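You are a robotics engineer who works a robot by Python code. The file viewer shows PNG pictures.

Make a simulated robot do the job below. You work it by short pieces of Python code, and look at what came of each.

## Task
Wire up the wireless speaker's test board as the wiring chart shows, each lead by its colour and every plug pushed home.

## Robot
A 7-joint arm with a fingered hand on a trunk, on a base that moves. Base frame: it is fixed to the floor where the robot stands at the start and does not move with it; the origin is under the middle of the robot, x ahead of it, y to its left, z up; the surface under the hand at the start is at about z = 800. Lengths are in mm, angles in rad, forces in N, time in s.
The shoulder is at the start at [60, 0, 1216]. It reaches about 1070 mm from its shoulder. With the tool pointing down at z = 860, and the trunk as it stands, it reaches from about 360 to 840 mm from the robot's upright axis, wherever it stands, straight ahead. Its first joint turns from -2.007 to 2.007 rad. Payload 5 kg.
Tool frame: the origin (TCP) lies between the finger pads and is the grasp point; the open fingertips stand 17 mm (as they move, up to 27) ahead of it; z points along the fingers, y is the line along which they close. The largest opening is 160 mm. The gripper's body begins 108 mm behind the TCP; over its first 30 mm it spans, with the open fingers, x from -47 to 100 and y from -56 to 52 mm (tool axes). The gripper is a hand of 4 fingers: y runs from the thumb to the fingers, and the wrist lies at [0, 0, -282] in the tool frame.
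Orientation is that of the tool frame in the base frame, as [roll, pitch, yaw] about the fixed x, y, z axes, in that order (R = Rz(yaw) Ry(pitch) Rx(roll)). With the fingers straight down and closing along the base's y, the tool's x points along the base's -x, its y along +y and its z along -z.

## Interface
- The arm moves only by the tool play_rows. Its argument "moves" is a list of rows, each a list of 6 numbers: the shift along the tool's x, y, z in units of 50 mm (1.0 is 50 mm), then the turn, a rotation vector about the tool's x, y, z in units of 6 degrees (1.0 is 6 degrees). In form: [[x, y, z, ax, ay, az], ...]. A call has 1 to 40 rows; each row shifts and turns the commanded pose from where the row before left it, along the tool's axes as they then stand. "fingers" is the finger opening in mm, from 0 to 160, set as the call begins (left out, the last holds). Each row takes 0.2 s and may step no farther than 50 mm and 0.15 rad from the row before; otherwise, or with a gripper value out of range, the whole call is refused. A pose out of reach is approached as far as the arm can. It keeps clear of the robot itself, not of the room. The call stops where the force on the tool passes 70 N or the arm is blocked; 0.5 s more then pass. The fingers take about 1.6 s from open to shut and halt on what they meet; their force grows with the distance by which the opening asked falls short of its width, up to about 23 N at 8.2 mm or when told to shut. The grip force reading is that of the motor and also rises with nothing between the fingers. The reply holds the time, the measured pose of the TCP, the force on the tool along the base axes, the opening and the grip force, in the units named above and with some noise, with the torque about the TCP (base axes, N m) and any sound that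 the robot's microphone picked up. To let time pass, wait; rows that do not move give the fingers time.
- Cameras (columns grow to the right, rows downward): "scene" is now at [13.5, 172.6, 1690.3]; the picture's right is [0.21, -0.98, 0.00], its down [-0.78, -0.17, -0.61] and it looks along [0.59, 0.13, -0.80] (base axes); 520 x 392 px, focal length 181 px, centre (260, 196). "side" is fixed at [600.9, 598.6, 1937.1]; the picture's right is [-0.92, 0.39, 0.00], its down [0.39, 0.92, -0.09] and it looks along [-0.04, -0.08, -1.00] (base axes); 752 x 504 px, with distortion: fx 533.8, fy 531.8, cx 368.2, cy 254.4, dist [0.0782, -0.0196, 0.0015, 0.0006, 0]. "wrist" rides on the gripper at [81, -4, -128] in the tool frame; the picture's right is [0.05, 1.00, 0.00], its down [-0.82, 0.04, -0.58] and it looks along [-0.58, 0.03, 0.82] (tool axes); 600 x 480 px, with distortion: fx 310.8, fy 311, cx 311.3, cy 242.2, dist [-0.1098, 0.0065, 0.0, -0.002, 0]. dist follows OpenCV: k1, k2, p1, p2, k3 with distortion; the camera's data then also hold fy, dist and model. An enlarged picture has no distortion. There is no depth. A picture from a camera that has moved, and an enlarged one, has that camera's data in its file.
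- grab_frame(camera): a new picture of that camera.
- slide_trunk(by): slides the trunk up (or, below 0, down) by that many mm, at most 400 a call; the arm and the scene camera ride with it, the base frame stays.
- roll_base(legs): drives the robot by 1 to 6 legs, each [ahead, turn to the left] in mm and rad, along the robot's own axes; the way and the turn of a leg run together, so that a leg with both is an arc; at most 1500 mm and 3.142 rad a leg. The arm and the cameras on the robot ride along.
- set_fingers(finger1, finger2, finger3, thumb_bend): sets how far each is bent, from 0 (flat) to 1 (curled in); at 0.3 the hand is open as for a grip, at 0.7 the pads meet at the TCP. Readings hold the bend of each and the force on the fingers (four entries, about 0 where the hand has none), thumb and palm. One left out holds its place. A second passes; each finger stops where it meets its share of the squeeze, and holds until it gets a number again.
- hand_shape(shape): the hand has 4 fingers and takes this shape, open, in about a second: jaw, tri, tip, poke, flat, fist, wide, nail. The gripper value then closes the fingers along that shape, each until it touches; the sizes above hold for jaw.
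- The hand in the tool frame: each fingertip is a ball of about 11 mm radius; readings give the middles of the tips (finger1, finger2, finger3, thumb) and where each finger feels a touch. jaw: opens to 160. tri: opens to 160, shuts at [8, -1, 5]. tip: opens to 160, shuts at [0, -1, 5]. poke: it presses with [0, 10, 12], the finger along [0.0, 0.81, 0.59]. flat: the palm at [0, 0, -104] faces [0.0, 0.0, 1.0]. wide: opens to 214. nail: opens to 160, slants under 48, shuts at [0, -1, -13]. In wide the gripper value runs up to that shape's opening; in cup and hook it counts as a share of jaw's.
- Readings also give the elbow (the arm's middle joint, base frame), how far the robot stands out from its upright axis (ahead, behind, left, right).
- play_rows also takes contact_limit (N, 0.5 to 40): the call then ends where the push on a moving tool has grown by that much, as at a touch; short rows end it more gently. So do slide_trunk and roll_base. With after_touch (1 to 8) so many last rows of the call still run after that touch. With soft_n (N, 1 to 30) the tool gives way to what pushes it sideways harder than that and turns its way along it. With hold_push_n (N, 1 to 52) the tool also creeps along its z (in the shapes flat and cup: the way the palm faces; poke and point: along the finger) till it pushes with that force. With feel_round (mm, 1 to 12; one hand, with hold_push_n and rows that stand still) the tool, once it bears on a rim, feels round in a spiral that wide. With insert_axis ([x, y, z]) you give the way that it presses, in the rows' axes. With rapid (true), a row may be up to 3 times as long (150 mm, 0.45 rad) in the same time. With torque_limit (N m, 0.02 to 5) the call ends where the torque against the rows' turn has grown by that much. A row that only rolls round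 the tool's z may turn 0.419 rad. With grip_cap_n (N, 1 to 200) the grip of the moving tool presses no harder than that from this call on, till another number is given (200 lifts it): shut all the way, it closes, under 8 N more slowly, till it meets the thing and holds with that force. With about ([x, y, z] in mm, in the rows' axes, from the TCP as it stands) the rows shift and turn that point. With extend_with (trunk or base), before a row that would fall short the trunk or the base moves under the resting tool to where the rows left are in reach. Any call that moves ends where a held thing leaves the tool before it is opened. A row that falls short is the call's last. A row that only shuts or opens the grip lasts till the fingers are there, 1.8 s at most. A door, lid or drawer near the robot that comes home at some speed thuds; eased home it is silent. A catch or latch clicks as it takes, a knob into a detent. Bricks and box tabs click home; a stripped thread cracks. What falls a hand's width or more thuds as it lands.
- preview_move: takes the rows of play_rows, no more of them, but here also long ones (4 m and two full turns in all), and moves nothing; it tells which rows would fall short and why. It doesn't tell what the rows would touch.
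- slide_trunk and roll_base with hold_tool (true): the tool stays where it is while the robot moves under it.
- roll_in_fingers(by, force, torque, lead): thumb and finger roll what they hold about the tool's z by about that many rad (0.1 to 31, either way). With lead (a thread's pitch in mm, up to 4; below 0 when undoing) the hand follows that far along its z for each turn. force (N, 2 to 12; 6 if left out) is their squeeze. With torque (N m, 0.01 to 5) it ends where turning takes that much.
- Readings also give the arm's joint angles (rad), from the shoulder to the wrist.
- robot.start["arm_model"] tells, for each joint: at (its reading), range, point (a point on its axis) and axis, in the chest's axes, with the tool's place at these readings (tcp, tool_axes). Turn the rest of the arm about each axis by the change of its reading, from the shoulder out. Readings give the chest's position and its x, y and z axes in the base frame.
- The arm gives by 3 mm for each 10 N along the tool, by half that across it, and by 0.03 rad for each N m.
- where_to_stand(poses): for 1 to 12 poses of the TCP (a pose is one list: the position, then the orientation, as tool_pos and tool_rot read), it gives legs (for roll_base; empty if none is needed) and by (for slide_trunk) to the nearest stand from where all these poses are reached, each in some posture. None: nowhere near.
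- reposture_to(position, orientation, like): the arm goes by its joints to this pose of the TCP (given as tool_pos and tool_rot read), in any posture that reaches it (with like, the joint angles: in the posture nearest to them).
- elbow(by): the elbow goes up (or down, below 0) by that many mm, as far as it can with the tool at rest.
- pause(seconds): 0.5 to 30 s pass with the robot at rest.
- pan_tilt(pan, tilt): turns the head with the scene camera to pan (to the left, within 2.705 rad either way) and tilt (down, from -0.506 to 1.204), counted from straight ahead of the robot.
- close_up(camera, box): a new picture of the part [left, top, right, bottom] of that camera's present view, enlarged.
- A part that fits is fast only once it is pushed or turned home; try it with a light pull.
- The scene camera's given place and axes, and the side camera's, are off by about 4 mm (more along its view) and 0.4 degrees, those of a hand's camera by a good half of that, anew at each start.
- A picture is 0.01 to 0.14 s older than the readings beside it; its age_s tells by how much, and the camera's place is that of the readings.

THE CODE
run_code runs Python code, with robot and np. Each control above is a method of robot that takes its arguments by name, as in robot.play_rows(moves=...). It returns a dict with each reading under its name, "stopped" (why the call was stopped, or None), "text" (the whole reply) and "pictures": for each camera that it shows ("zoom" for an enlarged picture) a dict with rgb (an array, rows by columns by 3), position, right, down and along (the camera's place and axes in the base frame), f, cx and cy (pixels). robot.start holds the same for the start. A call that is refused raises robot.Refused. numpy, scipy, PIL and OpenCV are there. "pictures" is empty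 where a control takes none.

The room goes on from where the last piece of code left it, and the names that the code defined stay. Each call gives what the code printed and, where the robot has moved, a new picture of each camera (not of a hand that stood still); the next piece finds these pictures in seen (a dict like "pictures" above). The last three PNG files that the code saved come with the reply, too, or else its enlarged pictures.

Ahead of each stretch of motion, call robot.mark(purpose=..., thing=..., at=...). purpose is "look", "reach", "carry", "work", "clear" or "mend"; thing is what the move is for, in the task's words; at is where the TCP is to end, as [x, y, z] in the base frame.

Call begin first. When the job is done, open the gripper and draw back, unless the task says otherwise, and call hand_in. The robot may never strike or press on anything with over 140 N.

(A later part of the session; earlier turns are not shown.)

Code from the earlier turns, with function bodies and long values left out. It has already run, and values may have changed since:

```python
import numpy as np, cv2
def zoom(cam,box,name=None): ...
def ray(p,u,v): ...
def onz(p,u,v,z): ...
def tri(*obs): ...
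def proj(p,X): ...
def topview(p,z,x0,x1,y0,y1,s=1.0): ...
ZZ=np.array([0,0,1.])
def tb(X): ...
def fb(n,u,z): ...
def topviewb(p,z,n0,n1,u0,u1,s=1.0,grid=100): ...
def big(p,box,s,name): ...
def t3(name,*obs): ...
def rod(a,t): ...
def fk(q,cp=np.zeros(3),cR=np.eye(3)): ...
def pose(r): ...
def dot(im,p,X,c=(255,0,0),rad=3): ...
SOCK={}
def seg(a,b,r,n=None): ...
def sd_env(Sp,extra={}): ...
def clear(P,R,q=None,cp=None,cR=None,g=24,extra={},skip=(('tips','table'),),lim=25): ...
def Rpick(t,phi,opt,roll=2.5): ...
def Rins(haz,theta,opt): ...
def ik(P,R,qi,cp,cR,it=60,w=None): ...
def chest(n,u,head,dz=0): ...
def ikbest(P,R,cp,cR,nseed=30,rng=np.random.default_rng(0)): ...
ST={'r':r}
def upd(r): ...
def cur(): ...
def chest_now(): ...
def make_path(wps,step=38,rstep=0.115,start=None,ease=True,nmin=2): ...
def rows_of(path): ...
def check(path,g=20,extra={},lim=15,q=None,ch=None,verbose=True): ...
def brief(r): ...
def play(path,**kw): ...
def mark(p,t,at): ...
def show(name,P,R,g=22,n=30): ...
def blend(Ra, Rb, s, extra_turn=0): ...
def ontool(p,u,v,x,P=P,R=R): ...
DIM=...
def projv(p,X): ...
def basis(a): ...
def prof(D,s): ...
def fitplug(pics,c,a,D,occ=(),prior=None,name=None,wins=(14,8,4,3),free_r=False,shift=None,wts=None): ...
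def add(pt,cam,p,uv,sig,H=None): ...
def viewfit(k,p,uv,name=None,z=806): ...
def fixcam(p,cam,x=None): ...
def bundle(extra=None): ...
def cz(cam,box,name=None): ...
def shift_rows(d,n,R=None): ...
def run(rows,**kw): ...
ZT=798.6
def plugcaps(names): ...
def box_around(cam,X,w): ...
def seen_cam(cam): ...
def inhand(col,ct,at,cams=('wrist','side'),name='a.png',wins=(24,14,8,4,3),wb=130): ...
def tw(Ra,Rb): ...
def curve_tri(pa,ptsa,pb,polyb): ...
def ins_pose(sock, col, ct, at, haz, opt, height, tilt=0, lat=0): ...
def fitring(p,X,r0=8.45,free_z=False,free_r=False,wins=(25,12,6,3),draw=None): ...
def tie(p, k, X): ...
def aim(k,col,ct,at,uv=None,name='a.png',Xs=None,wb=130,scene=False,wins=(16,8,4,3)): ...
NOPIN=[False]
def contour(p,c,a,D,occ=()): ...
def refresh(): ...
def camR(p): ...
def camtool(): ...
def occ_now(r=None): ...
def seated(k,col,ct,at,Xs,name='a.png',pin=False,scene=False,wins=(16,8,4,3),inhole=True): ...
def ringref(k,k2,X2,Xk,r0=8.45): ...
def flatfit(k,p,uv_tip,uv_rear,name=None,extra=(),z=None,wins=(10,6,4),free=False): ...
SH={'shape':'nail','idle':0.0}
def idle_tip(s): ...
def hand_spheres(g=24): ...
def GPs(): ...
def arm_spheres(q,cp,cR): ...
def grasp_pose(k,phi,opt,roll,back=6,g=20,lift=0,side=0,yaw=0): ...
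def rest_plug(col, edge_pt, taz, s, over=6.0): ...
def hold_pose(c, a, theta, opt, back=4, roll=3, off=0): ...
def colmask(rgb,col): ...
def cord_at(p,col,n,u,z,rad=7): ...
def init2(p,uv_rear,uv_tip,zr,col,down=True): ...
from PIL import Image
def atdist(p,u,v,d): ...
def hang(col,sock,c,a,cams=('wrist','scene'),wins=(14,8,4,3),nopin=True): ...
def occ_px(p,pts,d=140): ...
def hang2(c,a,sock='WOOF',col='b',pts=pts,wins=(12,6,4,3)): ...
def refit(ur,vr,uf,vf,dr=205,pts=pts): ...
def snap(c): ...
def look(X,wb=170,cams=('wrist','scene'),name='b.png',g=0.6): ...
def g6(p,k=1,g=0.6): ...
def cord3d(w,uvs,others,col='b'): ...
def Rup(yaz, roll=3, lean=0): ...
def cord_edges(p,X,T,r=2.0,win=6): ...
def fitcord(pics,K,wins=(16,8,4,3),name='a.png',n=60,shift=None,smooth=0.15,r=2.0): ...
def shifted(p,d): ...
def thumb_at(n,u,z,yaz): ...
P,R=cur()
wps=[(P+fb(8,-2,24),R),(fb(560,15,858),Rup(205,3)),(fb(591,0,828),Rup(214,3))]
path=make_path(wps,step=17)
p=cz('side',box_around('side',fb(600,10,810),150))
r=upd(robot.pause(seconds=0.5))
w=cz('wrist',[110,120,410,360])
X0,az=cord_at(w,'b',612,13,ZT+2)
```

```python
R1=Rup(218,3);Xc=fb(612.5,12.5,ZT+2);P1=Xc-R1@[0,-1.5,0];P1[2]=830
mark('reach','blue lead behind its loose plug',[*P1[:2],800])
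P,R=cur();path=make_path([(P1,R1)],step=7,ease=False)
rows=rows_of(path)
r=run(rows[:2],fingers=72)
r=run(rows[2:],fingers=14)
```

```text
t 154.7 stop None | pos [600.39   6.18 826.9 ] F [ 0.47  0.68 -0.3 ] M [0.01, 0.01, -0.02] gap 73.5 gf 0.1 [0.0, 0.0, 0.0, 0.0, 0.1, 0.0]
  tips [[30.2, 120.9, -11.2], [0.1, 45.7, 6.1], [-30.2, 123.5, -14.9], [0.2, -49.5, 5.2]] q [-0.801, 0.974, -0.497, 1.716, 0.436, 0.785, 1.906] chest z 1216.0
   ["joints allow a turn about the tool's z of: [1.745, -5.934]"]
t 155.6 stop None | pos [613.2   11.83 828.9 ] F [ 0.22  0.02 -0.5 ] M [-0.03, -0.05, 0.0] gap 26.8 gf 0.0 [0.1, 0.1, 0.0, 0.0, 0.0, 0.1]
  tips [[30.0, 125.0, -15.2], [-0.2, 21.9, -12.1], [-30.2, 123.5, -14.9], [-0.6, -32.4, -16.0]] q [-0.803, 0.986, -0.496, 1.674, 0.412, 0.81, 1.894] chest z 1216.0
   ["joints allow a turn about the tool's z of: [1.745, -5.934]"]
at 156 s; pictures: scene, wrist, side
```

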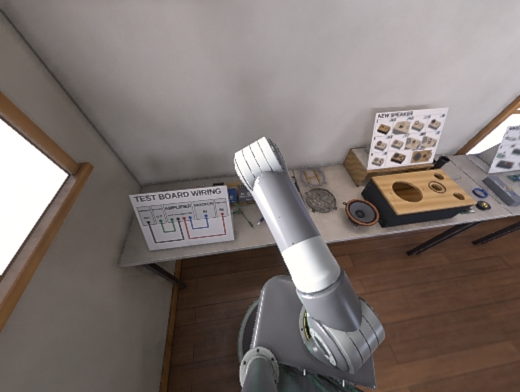

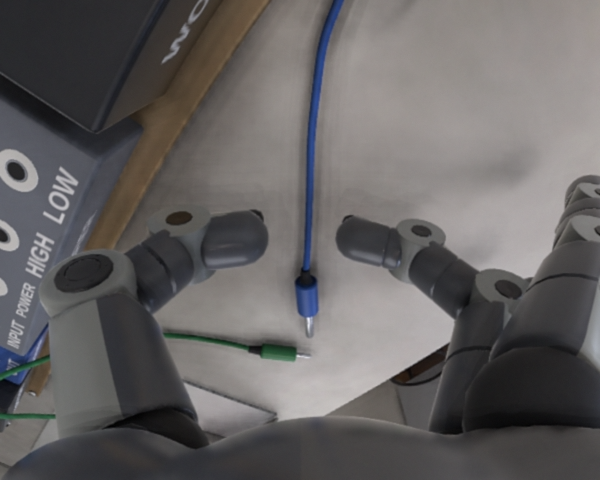

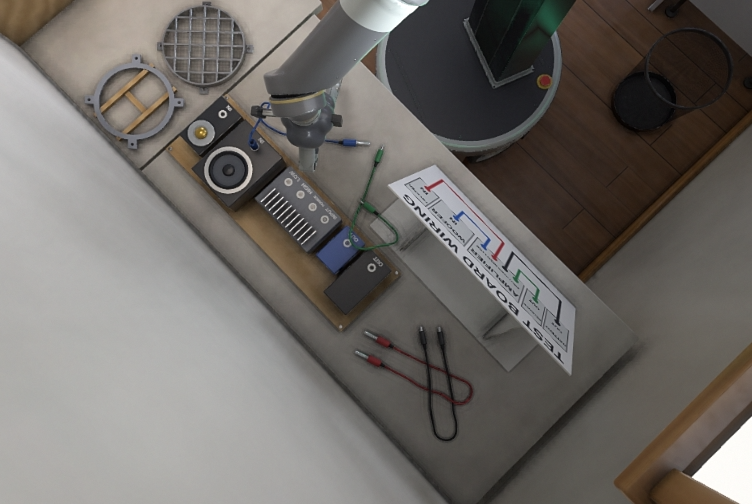

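```python
r=run(shift_rows([0,0,-24],4)+shift_rows([0,0,-9],5),contact_limit=3)
w=cz('wrist',[240,160,390,280]);Image.fromarray(g6(w)).save('b.png')
```

```text
t 158.8 stop stopped in row 9: the force on the tool changed by as much as was asked; the commanded pose now lies on the row's line, as far along as the tool got | pos [612.29  11.11 799.4 ] F [-0.56 -0.64  1.6 ] M [0.03, 0.02, 0.01] gap 13.8 gf 0.1 [0.1, 0.1, 0.0, 0.0, 2.0, 0.0]
  tips [[30.0, 125.0, -15.2], [-0.1, 17.4, -12.1], [-30.2, 123.5, -14.9], [-0.3, -19.3, -13.8]] q [-0.784, 1.042, -0.469, 1.653, 0.452, 0.766, 1.89] chest z 1215.9
   ['touch: [-, -, -, [-0.7, -20.1, -1.2]]', "joints allow a turn about the tool's z of: [1.745, -5.934]", "stopped in row 9: the force on the tool changed by as much as was asked; the commanded pose now lies on the row's line, as far along as the tool got"]
at 159 s; pictures: scene, wrist, side, b.png
```

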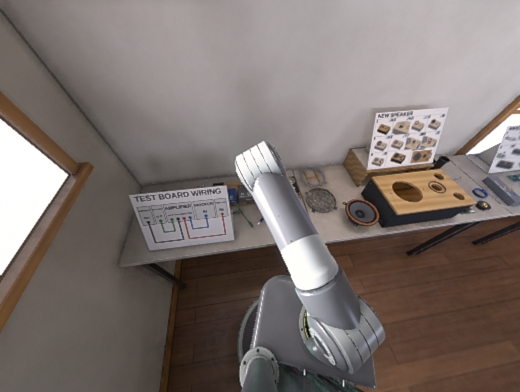

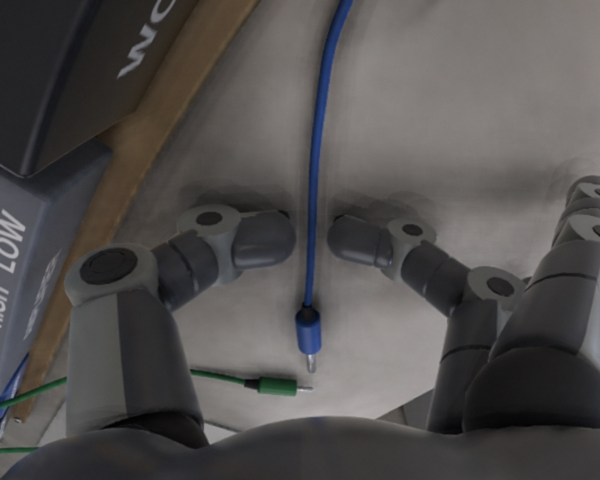

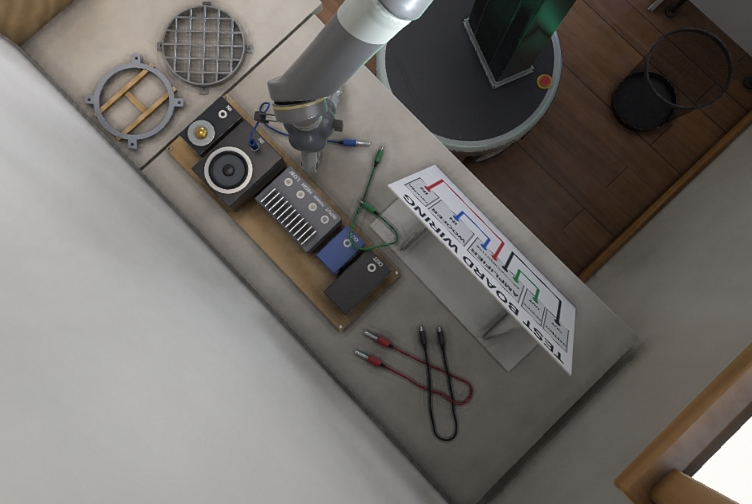

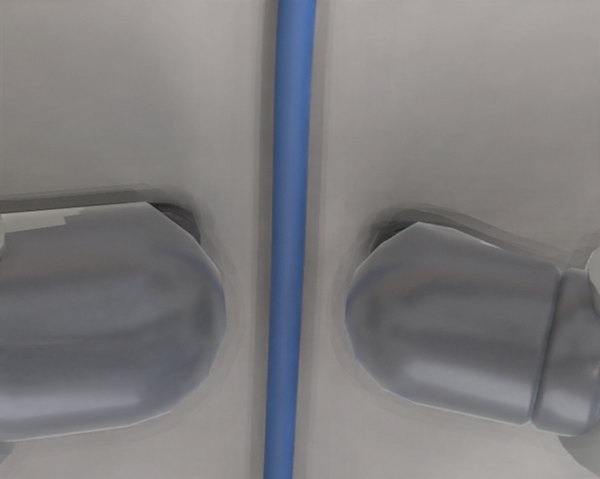

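```python
def cordpick():
    r=run([[0]*6],fingers=0,grip_cap_n=8,hold_push_n=3)
    if r['stopped']: return r
    return run(shift_rows([0,0,24],3),grip_cap_n=16)
mark('carry','blue plug to LOW',SOCK['LOW']+[0,0,125])
r=cordpick()
P,R=cur()
Rh=Rins(108,42,'M');hdir=fb(np.cos(np.radians(108)),np.sin(np.radians(108)),0)
Ph=SOCK['LOW']-hdir*26+[0,0,135]
path=make_path([(fb(612,30,905),blend(R,Rh,0.35)),(fb(660,30,985),blend(R,Rh,0.8)),(Ph,Rh)],step=22)
check(path,g=2,lim=40)
w=cz('wrist',[190,120,440,320]);Image.fromarray(g6(w)).save('b.png')
```

```text
t 159.9 stop None | pos [611.35  11.46 799.8 ] F [0.08 0.5  6.1 ] M [0.03, -0.02, 0.0] gap 0.0 gf 3.6 [0.1, 0.0, 0.0, 0.0, 5.8, 0.1]
  tips [[30.0, 125.0, -15.2], [-0.7, 8.0, -10.1], [-30.2, 123.5, -14.9], [0.8, -11.6, -13.5]] q [-0.784, 1.038, -0.469, 1.656, 0.452, 0.764, 1.888] chest z 1216.0
   ['touch: [-, -, -, [0.8, -11.9, -0.3]]', "joints allow a turn about the tool's z of: [1.745, -5.934]"]
t 161.1 stop None | pos [612.92  12.79 822.8 ] F [ 0.76 -0.82 -1.  ] M [0.0, -0.02, 0.0] gap 0.0 gf 16.2 [0.0, 0.1, 0.0, 0.0, 0.1, 0.0]
  tips [[29.6, 101.1, 2.0], [0.4, 8.1, -10.8], [-30.5, 100.4, 2.1], [-0.1, -10.2, -12.4]] q [-0.801, 0.997, -0.492, 1.672, 0.424, 0.801, 1.89] chest z 1215.9
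   ["joints allow a turn about the tool's z of: [1.745, -5.934]"]
rows 14 q end [-1.31  1.26 -1.11  1.35  0.06  1.1   2.67] 
 near: [(26.0, 0, ('dist', 'table')), (26.8, 0, ('pinch', 'amp')), (28.6, 0, ('knuck', 'table')), (28.6, 0, ('pinch', 'table')), (34.9, 0, ('f1', 'table')), (35.0, 0, ('knuck', 'board')), (35.2, 0, ('f3', 'table')), (38.2, 0, ('dist', 'board')), (38.2, 0, ('pinch', 'board')), (38.5, 0, ('pinch', 'woof'))]
at 161 s; pictures: scene, wrist, side, b.png
```

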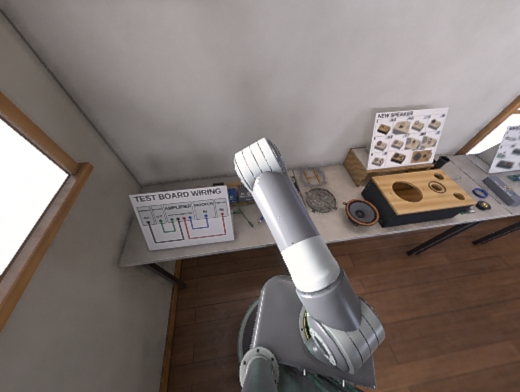

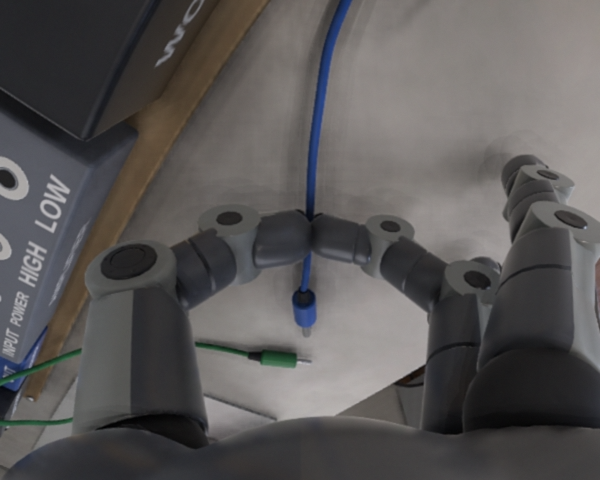

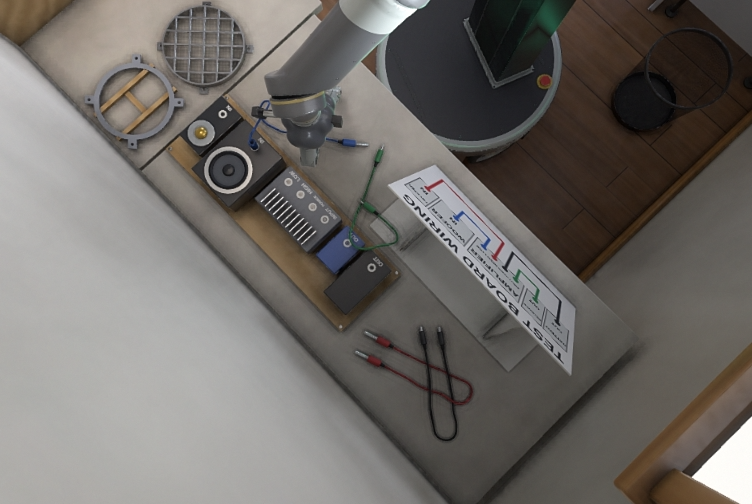

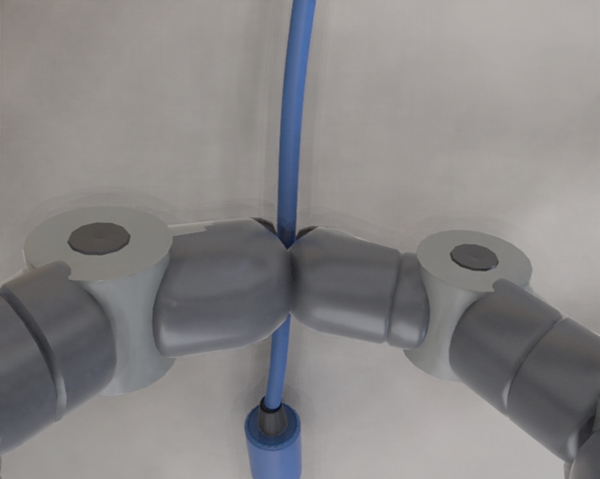

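```python
print(clear(Ph-[0,0,30],Rh,q=ik(Ph-[0,0,30],Rh,np.array([-1.31,1.26,-1.11,1.35,0.06,1.1,2.67]),*chest_now(),30)[0],cp=chest_now()[0],cR=chest_now()[1],g=2,lim=90))
r=play(path)
Xl=SOCK['LOW']
ps=look(Xl+[0,0,50],wb=130,cams=('wrist','scene','side'))
```

```text
[(41.2, 'wrist', 'chart'), (57.6, 'fore', 'chart'), (60.9, 'flange', 'chart'), (83.8, 'tips', 'cone'), (85.0, 'palm', 'chart'), (86.7, 'tips', 'woof')]
t 164.5 stop None | pos [732.11  27.16 989.4 ] F [-0.54 -0.87  0.4 ] M [0.04, -0.02, 0.01] gap 0.0 gf 16.1 [0.1, 0.0, 0.0, 0.0, 0.0, 0.0]
  tips [[29.8, 95.7, 4.5], [0.4, 8.1, -10.8], [-30.1, 94.6, 4.5], [-0.1, -10.2, -12.4]] q [-1.321, 1.265, -1.124, 1.36, 0.08, 1.094, 2.658] chest z 1216.0
   ["joints allow a turn about the tool's z of: [0.873, -6.283]"]
  err [-0.56 -0.32 -0.4 ] [-0.22 -0.05  0.2 ]
at 166 s; pictures: scene, wrist, side, b.png
```

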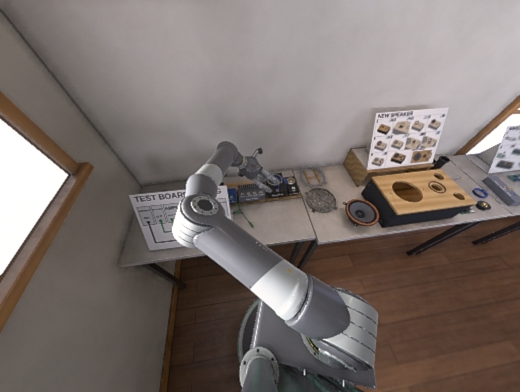

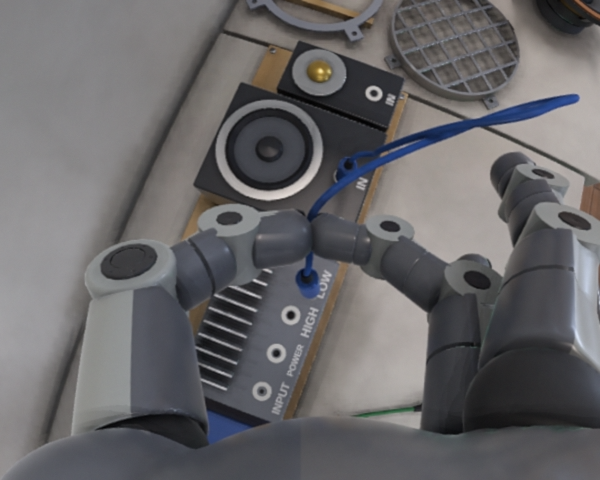

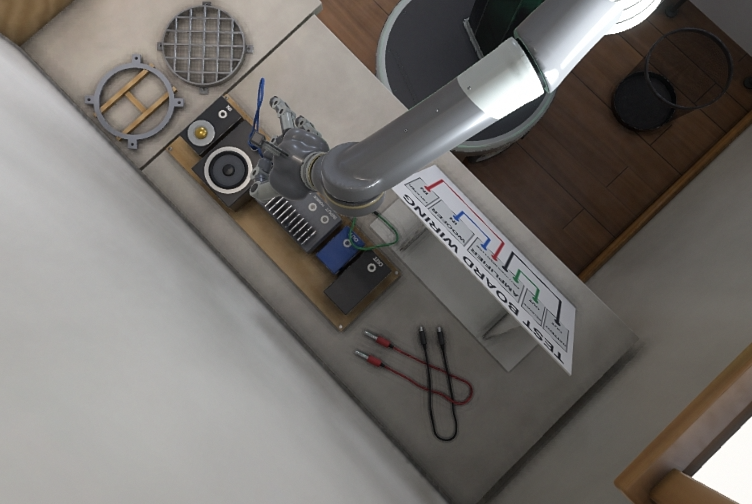

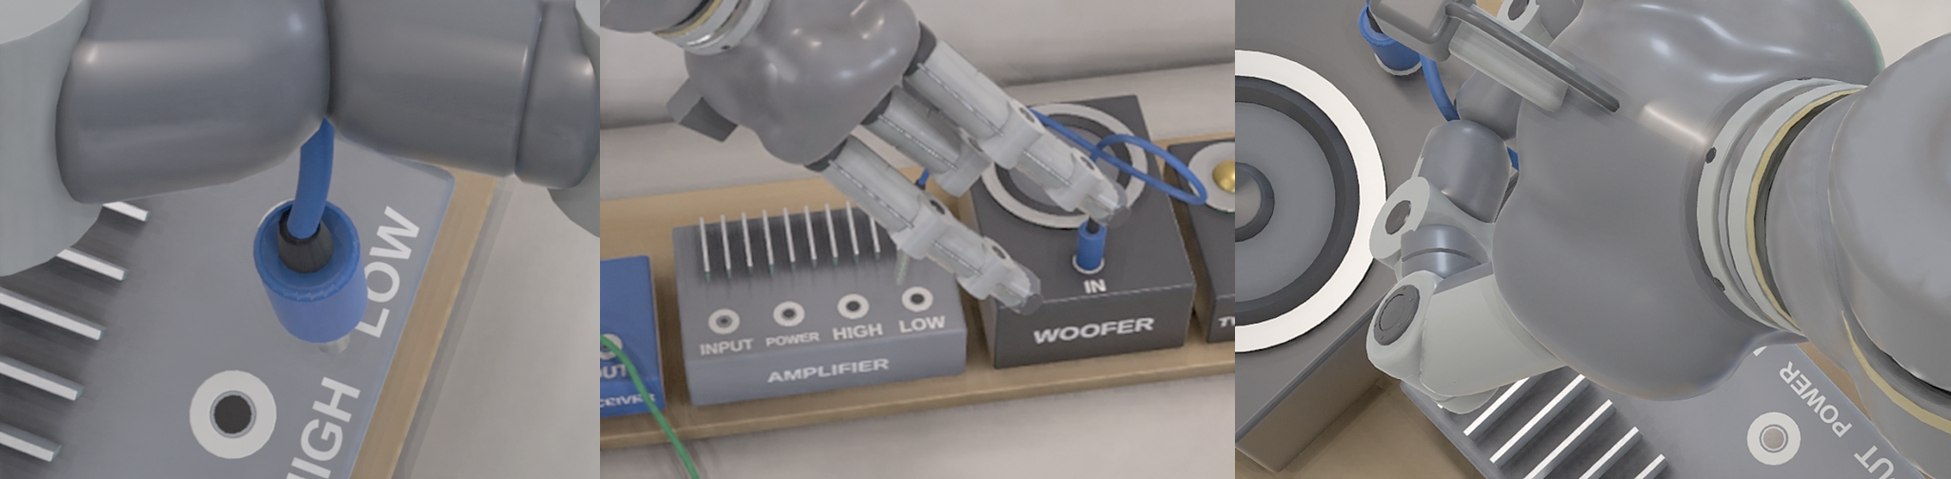

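```python
def tiecam(p,socks):
    ds=[];ws=[]
    for k in socks:
        uv=proj(p,SOCK[k]);H,W=p['rgb'].shape[:2]
        if not(0<uv[0]<W and 0<uv[1]<H): continue
        X,rr,n,rs=fitring(p,SOCK[k])
        if n>=30 and rs<0.5: ds.append(SOCK[k]-X);ws.append(n);print('   ring',k,tb(X-SOCK[k]),n,round(rs,2))
    return shifted(p,np.average(ds,0,ws)) if ds else p
w,s,p=ps
s=cz('scene',box_around('scene',Xl+[0,10,30],45))
w=tiecam(w,['HIGH']);s=tiecam(s,['LOW','HIGH','POWER'])
A=atdist(w,307,251,204);B=atdist(w,319,295,231);NOPIN[0]=False
Image.fromarray(g6(s,2)).save('s.png')
c,a=fitplug([w],(A+B)/2,B-A,DIM['b'],occ=occ_px(w,[(315,200,22),(315,160,22)]),name='a.png',wins=(10,6,4,3))
print('tip',tb(c+44*a-Xl),proj(s,c+44*a)*2)
```

```text
ring HIGH [-0.43  0.53  0.  ] 72 0.23
   ring LOW [-1.24 -0.14  0.  ] 72 0.24
   ring HIGH [-1.23 -0.16  0.  ] 72 0.23
   ring POWER [-1.2  -0.33  0.  ] 72 0.21
fit c [721.7   56.42 928.23] a [-0.196, 0.23, -0.953] r 7.45 n 71 med res 0.27 shift 
tip [-11.55  14.34  31.49] [511.37 440.42]
at 166 s; pictures: s.png, a.png
```

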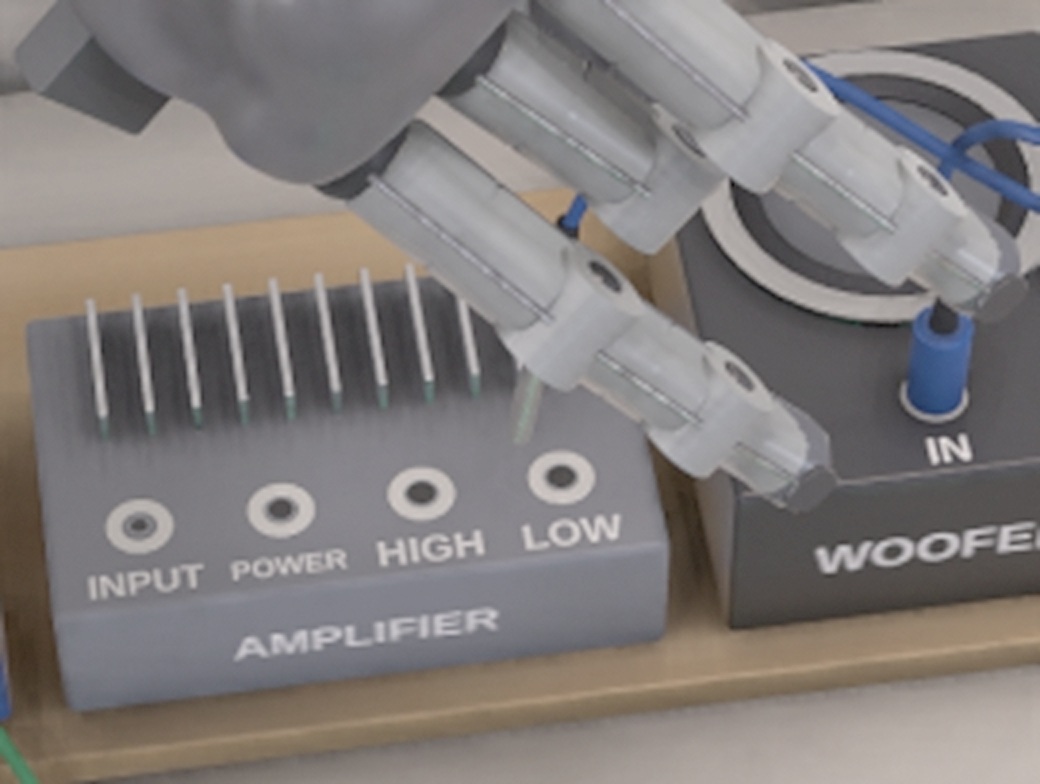

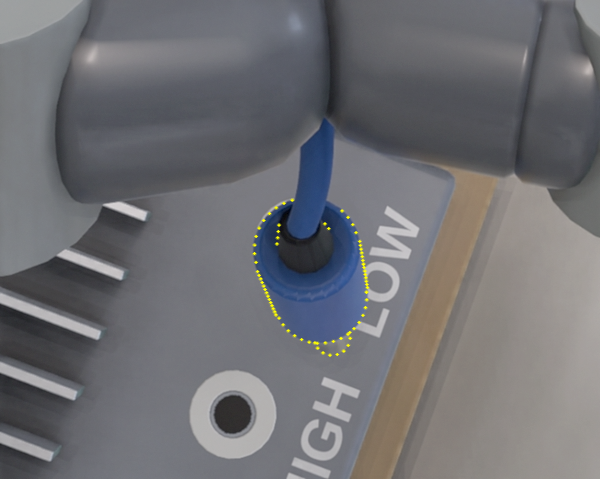

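```python
ball=c+40.8*a;print(proj(w,ball),proj(s,ball)*2)
Xb,e=tri((w,*proj(w,ball)),(s,522/2,432/2));print('ball',tb(Xb-Xl),e)
rel=c-24*a;Xr,e=tri((w,*proj(w,rel)),(s,569/2,225/2));print('relief',tb(Xr-Xl),e,np.linalg.norm(Xb-Xr),tb((Xb-Xr)/np.linalg.norm(Xb-Xr)))
print(tb(w['position']))
```

```text
[331.56 336.14] [513.92 430.39]
ball [-11.13  12.63  34.08] [1.01, 1.01]
relief [ 1.73 -1.5  94.09] [0.14, 0.14] 62.97531147833172 [-0.2   0.22 -0.95]
[ 728.29   54.11 1138.15]
at 166 s; pictures: none, as the robot has not moved
```

```python
d=fb(11.1,-13.2,-26.5)
P,R=cur();mark('carry','blue plug to LOW',P+d)
r=run(shift_rows(d*0.15,1)+shift_rows(d*0.7,3)+shift_rows(d*0.15,2)+[[0]*6]*3)
c=c+d
def hang3(c,a,col,sock,ties,wins=(12,8,4,3),sties=None):
    w=cz('wrist',box_around('wrist',c+a*25,130));s=cz('scene',box_around('scene',SOCK[sock]+[0,0,25],45))
    w=tiecam(w,ties);s=tiecam(s,sties or ties);ST['pics']=[w,s]
    uv=proj(w,c-26*a);oc=occ_px(w,[(uv[0],uv[1]-14,20),(uv[0]+4,uv[1]-50,22)])
    c,a=fitplug([w],c,a,DIM[col],occ=oc,name='a.png',wins=wins)
    L=14+DIM[col]['pl']-DIM[col]['pr'];ball=c+L*a;print('ball',tb(ball-SOCK[sock]),'tilt %.1f'%np.degrees(np.arccos(-a[2])))
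    im=g6(s,2).copy()
    for X in (ball,c-24*a,c+14*a): uv=proj(s,X)*2+0.5;cv2.circle(im,(int(uv[0]*16),int(uv[1]*16)),24,(255,0,0),-1,cv2.LINE_AA,4)
    Image.fromarray(im).save('s.png')
    return c,a
c,a=hang3(c,a,'b','LOW',['HIGH','POWER'])
```

```text
t 167.4 stop None | pos [741.35  13.96 964.9 ] F [-0.25  0.2  -0.6 ] M [-0.02, 0.02, 0.0] gap 0.0 gf 15.6 [0.0, 0.0, 0.0, 0.0, 0.0, 0.0]
  tips [[29.8, 95.7, 4.5], [0.4, 8.1, -10.8], [-30.1, 94.6, 4.5], [-0.1, -10.2, -12.4]] q [-1.278, 1.306, -1.103, 1.33, 0.108, 1.058, 2.67] chest z 1215.9
   ['mean force: [-0.15, -0.16, 0.03]', "joints allow a turn about the tool's z of: [0.873, -6.283]"]
   ring HIGH [-1.69  0.76  0.  ] 51 0.24
   ring HIGH [-0.77 -0.37  0.  ] 72 0.23
   ring POWER [-0.72 -0.37  0.  ] 72 0.24
fit c [732.49  42.54 904.7 ] a [-0.212, 0.263, -0.941] r 7.45 n 75 med res 0.23 shift 
ball [-0.79  1.06 11.47] tilt 19.7
at 168 s; pictures: scene, wrist, side, a.png, s.png
```

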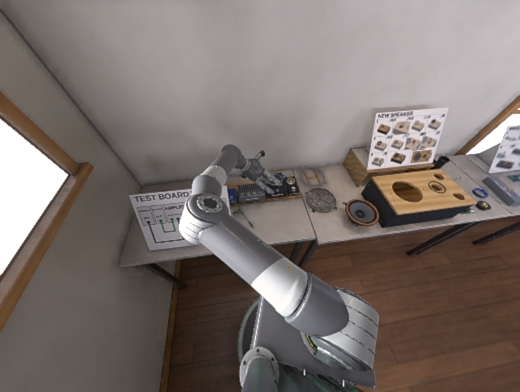

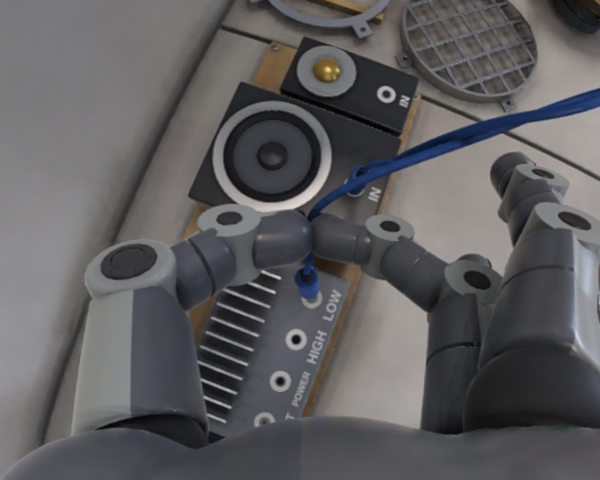

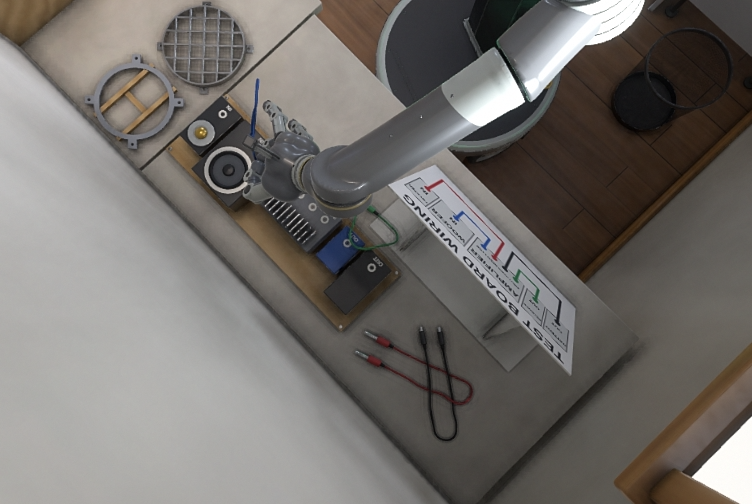

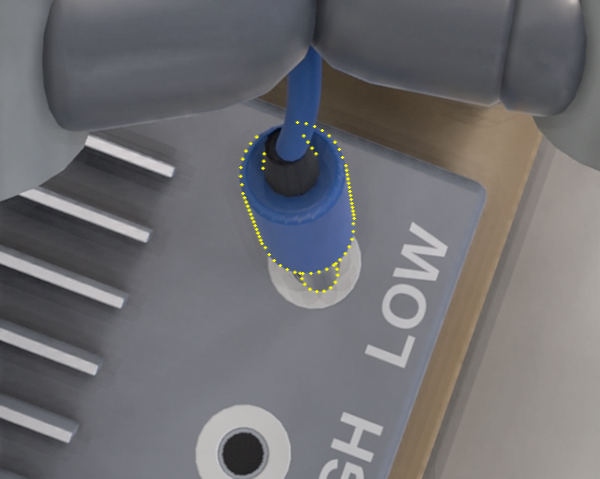

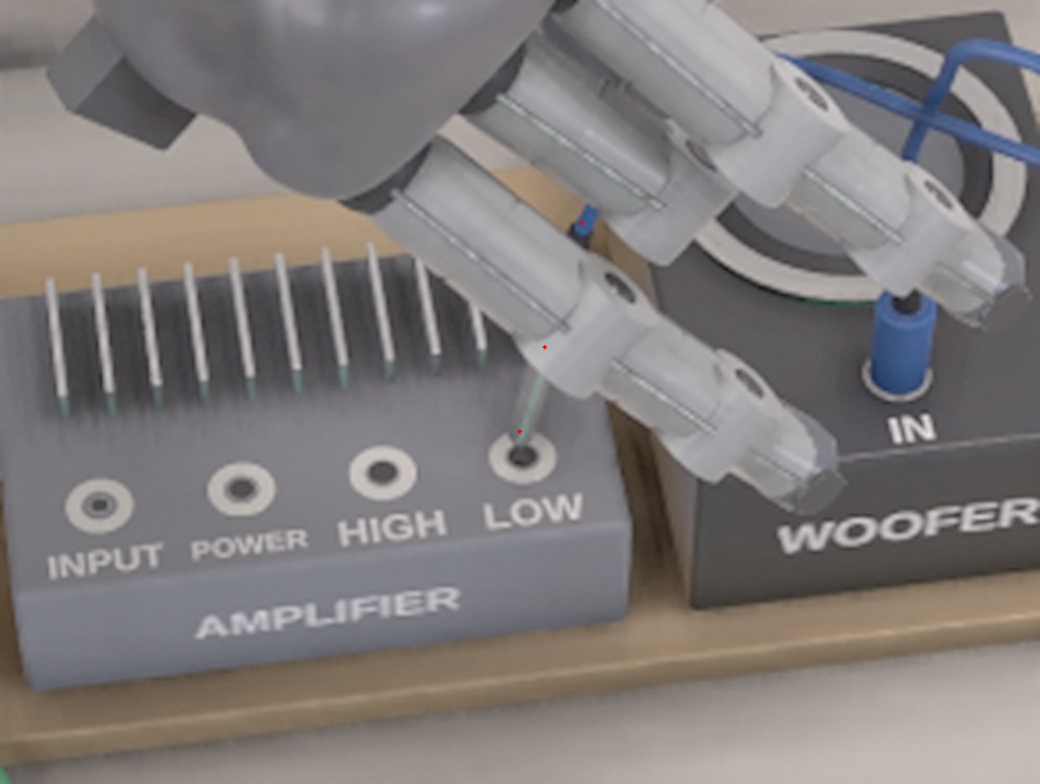

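```python
d1=fb(0.8,-0.4,-4);d2=fb(0,0,-8.5)
P,R=cur();mark('carry','blue plug into LOW',P+d1+d2)
r=run(shift_rows(d1,2)+shift_rows(d2,3)+[[0]*6]*2)
a0=a+fb(0.05,-0.08,0);a0/=np.linalg.norm(a0)
c,a=hang3(Xl-40.8*a0,a0,'b','LOW',['HIGH','POWER'],wins=(20,12,8,4,3))
```

```text
t 169.5 stop None | pos [741.81  13.47 951.6 ] F [-0.09  0.04  0.8 ] M [-0.02, 0.02, 0.0] gap 0.0 gf 16.0 [0.0, 0.0, 0.0, 0.1, 0.0, 0.0]
  tips [[29.8, 95.7, 4.5], [0.4, 8.1, -10.8], [-30.1, 94.6, 4.5], [-0.1, -10.2, -12.4]] q [-1.276, 1.325, -1.096, 1.325, 0.12, 1.045, 2.684] chest z 1216.0
   ['mean force: [0.42, -0.11, 0.56]', "joints allow a turn about the tool's z of: [0.698, -6.283]"]
   ring HIGH [-0.6   0.17  0.  ] 48 0.16
   ring HIGH [-0.86 -0.42  0.  ] 72 0.23
   ring POWER [-0.79 -0.38  0.  ] 72 0.23
fit c [732.44  44.19 891.92] a [-0.198, 0.213, -0.957] r 7.45 n 71 med res 0.23 shift 
ball [-0.29  0.66 -1.95] tilt 16.9
at 170 s; pictures: scene, wrist, side, a.png, s.png
```

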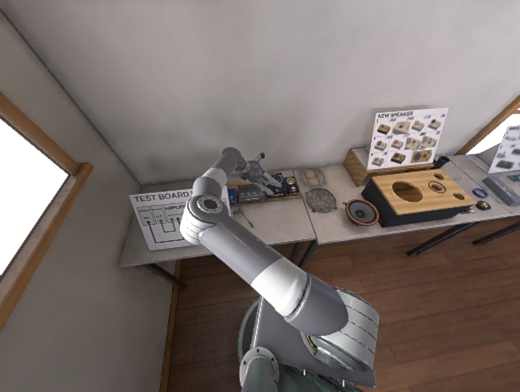

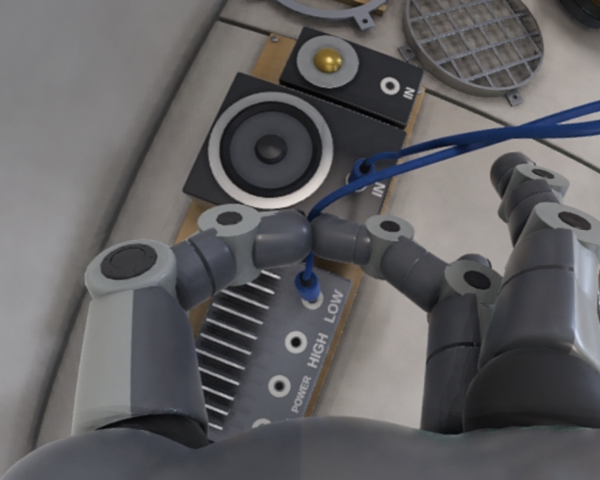

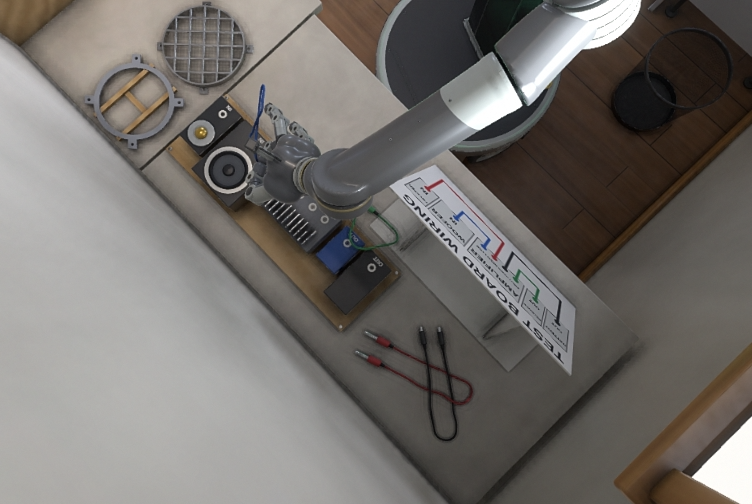

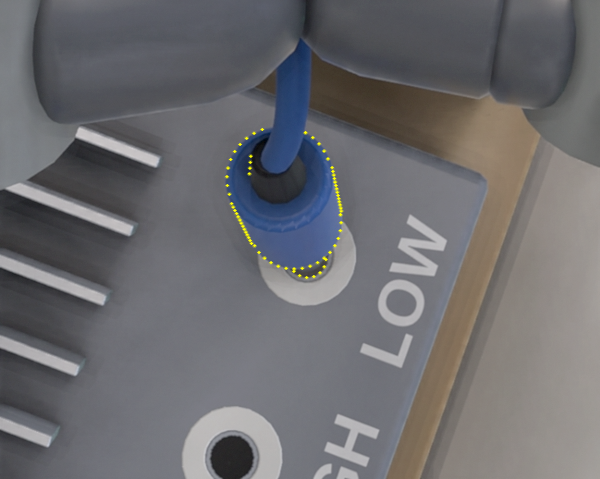

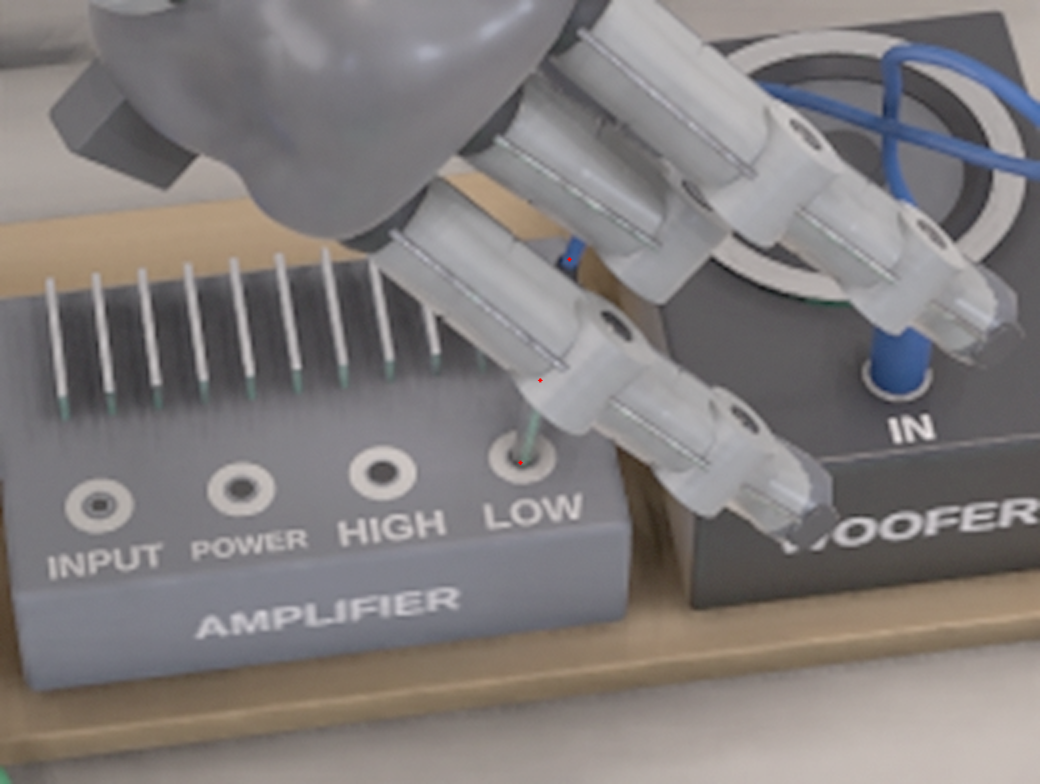

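```python
d1=fb(-17,19,-1);d2=fb(-1,1,-5)
P,R=cur();mark('carry','blue plug into LOW',P+d1+d2)
check([(P,R),(P+d1,R),(P+d1+d2,R)],g=2,lim=40)
r=run(shift_rows(d1,7)+shift_rows(d2,3)+[[0]*6]*2)
a0=-ZZ
c,a=hang3(Xl+[0,0,35],a0,'b','LOW',['HIGH','POWER'],wins=(24,12,8,4,3))
```

```text
rows 2 q end [-1.33  1.32 -1.1   1.37  0.12  1.05  2.71] 
 near: [(22.5, 2, ('wrist', 'chart')), (38.9, 2, ('fore', 'chart'))]
t 172.0 stop None | pos [725.88  32.49 944.9 ] F [-0.11 -1.99  1.6 ] M [0.02, 0.0, -0.01] gap 0.0 gf 16.2 [0.0, 0.0, 0.1, 0.1, 0.0, 0.0]
  tips [[29.8, 95.7, 4.5], [0.4, 8.1, -10.8], [-30.1, 94.6, 4.5], [-0.1, -10.2, -12.4]] q [-1.328, 1.328, -1.096, 1.363, 0.127, 1.044, 2.709] chest z 1216.0
   ['mean force: [0.6, -0.2, 1.18]', "joints allow a turn about the tool's z of: [0.698, -6.283]"]
   ring HIGH [ 0.41 -0.62  0.  ] 56 0.2
   ring HIGH [-0.82 -0.35  0.  ] 72 0.24
   ring POWER [-0.78 -0.34  0.  ] 72 0.23
fit c [721.64  52.77 850.32] a [-0.032, 0.018, -0.999] r 7.45 n 52 med res 0.24 shift 
ball [ -4.28   1.28 -45.28] tilt 2.1
at 173 s; pictures: scene, wrist, side, a.png, s.png
```

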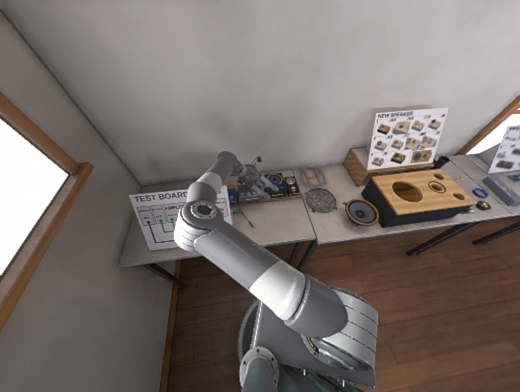

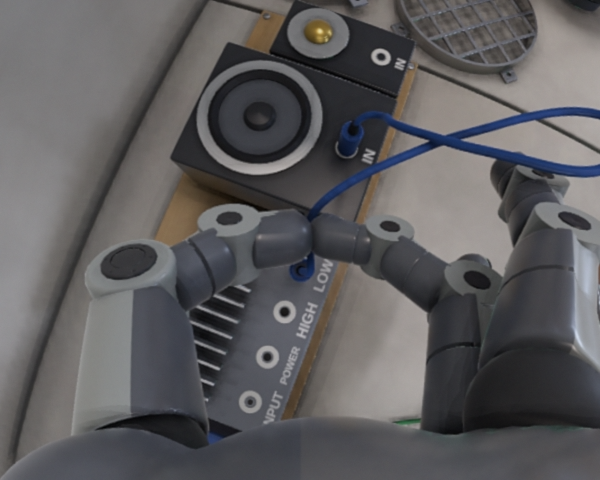

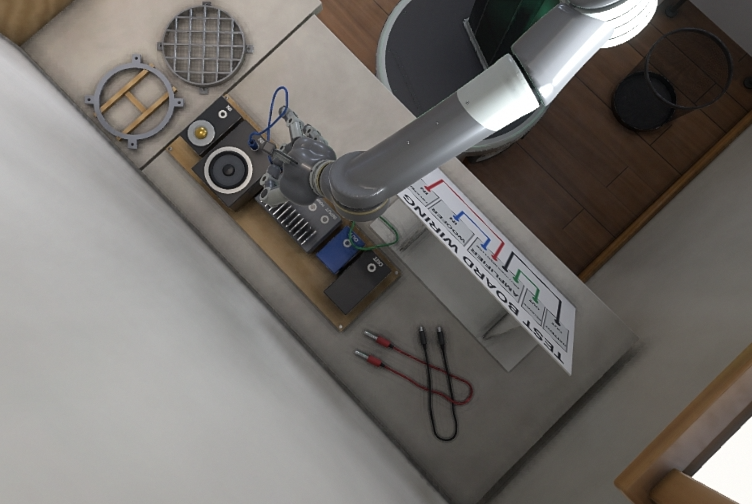

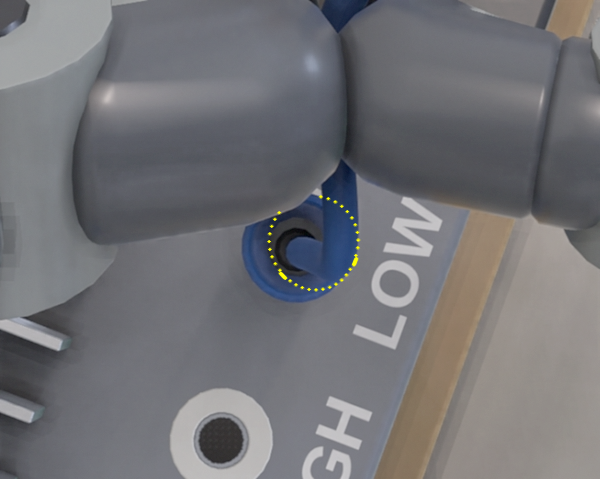

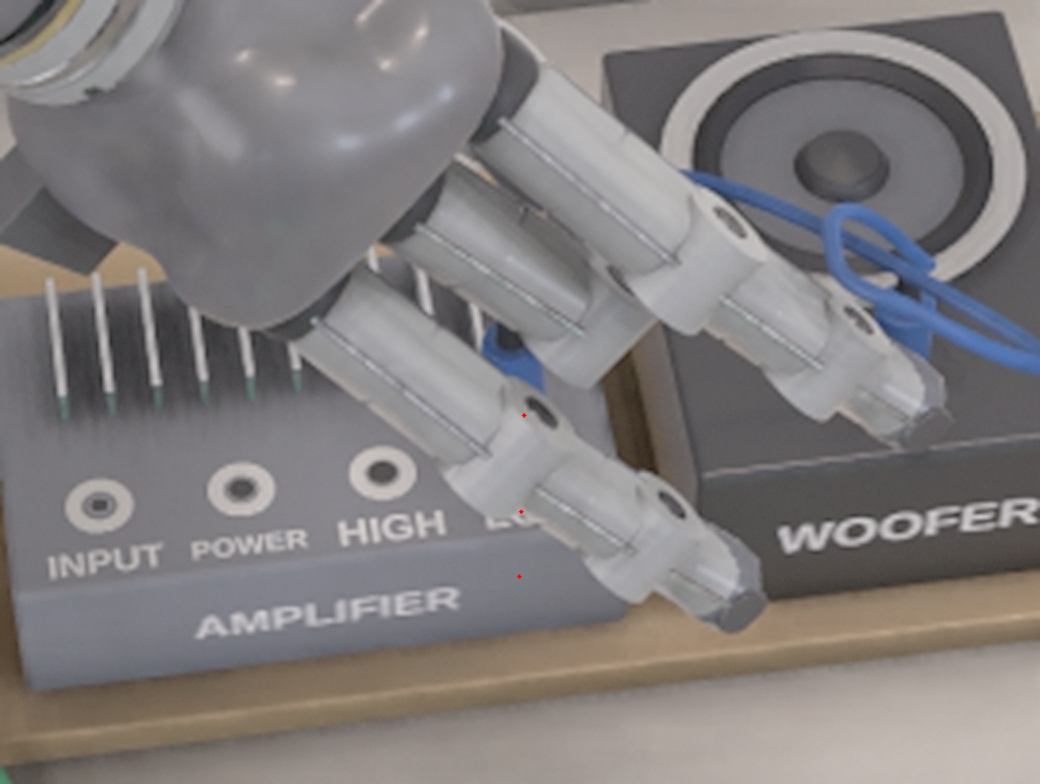

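```python
w,s=ST['pics']
Xr,e=tri((w,300,246),(s,513/2,345/2));print(tb(Xr-Xl),e,'dist by size',w['f']*7.45/56.5,np.linalg.norm(Xr-w['position']))
print(proj(w,Xl),tb(w['position']))
w2=cz('wrist',box_around('wrist',Xr,100));Image.fromarray(g6(w2,2)).save('b.png')
```

```text
[-1.15  2.8  45.91] [0.1, 0.1] dist by size 186.59283185840707 192.82012018934054
[299.07 234.83] [ 722.12   60.15 1093.45]
at 177 s; pictures: b.png
```

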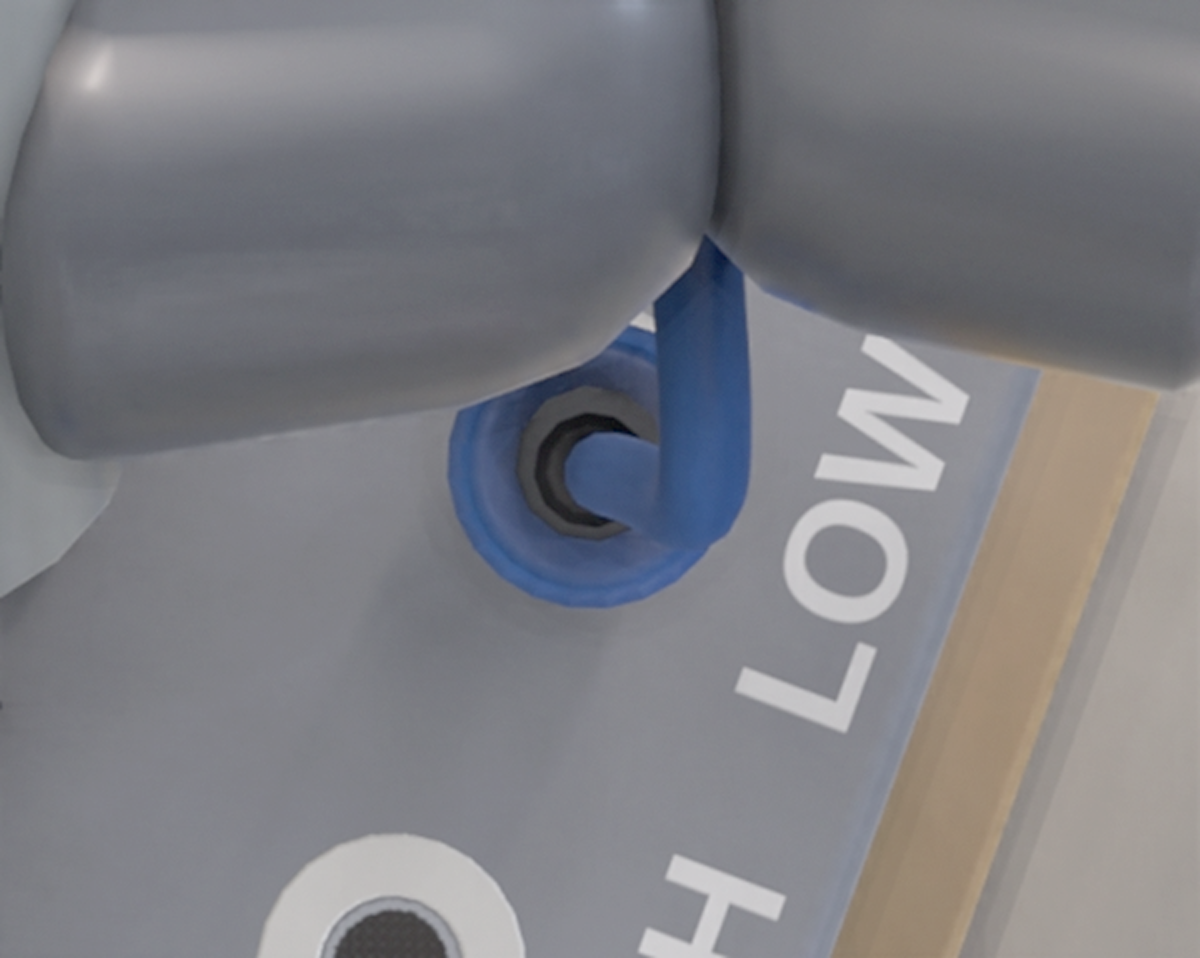

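```python
mark('reach','blue plug in LOW',Xl+[0,0,46])
r=upd(robot.hand_shape(shape='tip'));brief(r);SH['shape']='tip'
ps=look(Xl+[0,0,35],wb=130,cams=('wrist','scene'))
```

```text
t 178.3 stop None | pos [725.71  32.88 944.7 ] F [-0.96  0.57  0.6 ] M [-0.01, -0.01, -0.02] gap 157.3 gf 0.1 [0.0, 0.1, 0.1, 0.1, 0.1, 0.1]
  tips [[29.4, 123.1, -13.3], [-0.9, 82.2, 9.1], [-30.3, 122.6, -13.5], [0.4, -88.9, 5.2]] q [-1.328, 1.328, -1.096, 1.363, 0.127, 1.044, 2.709] chest z 1215.9
at 179 s; pictures: scene, wrist, side, b.png
```

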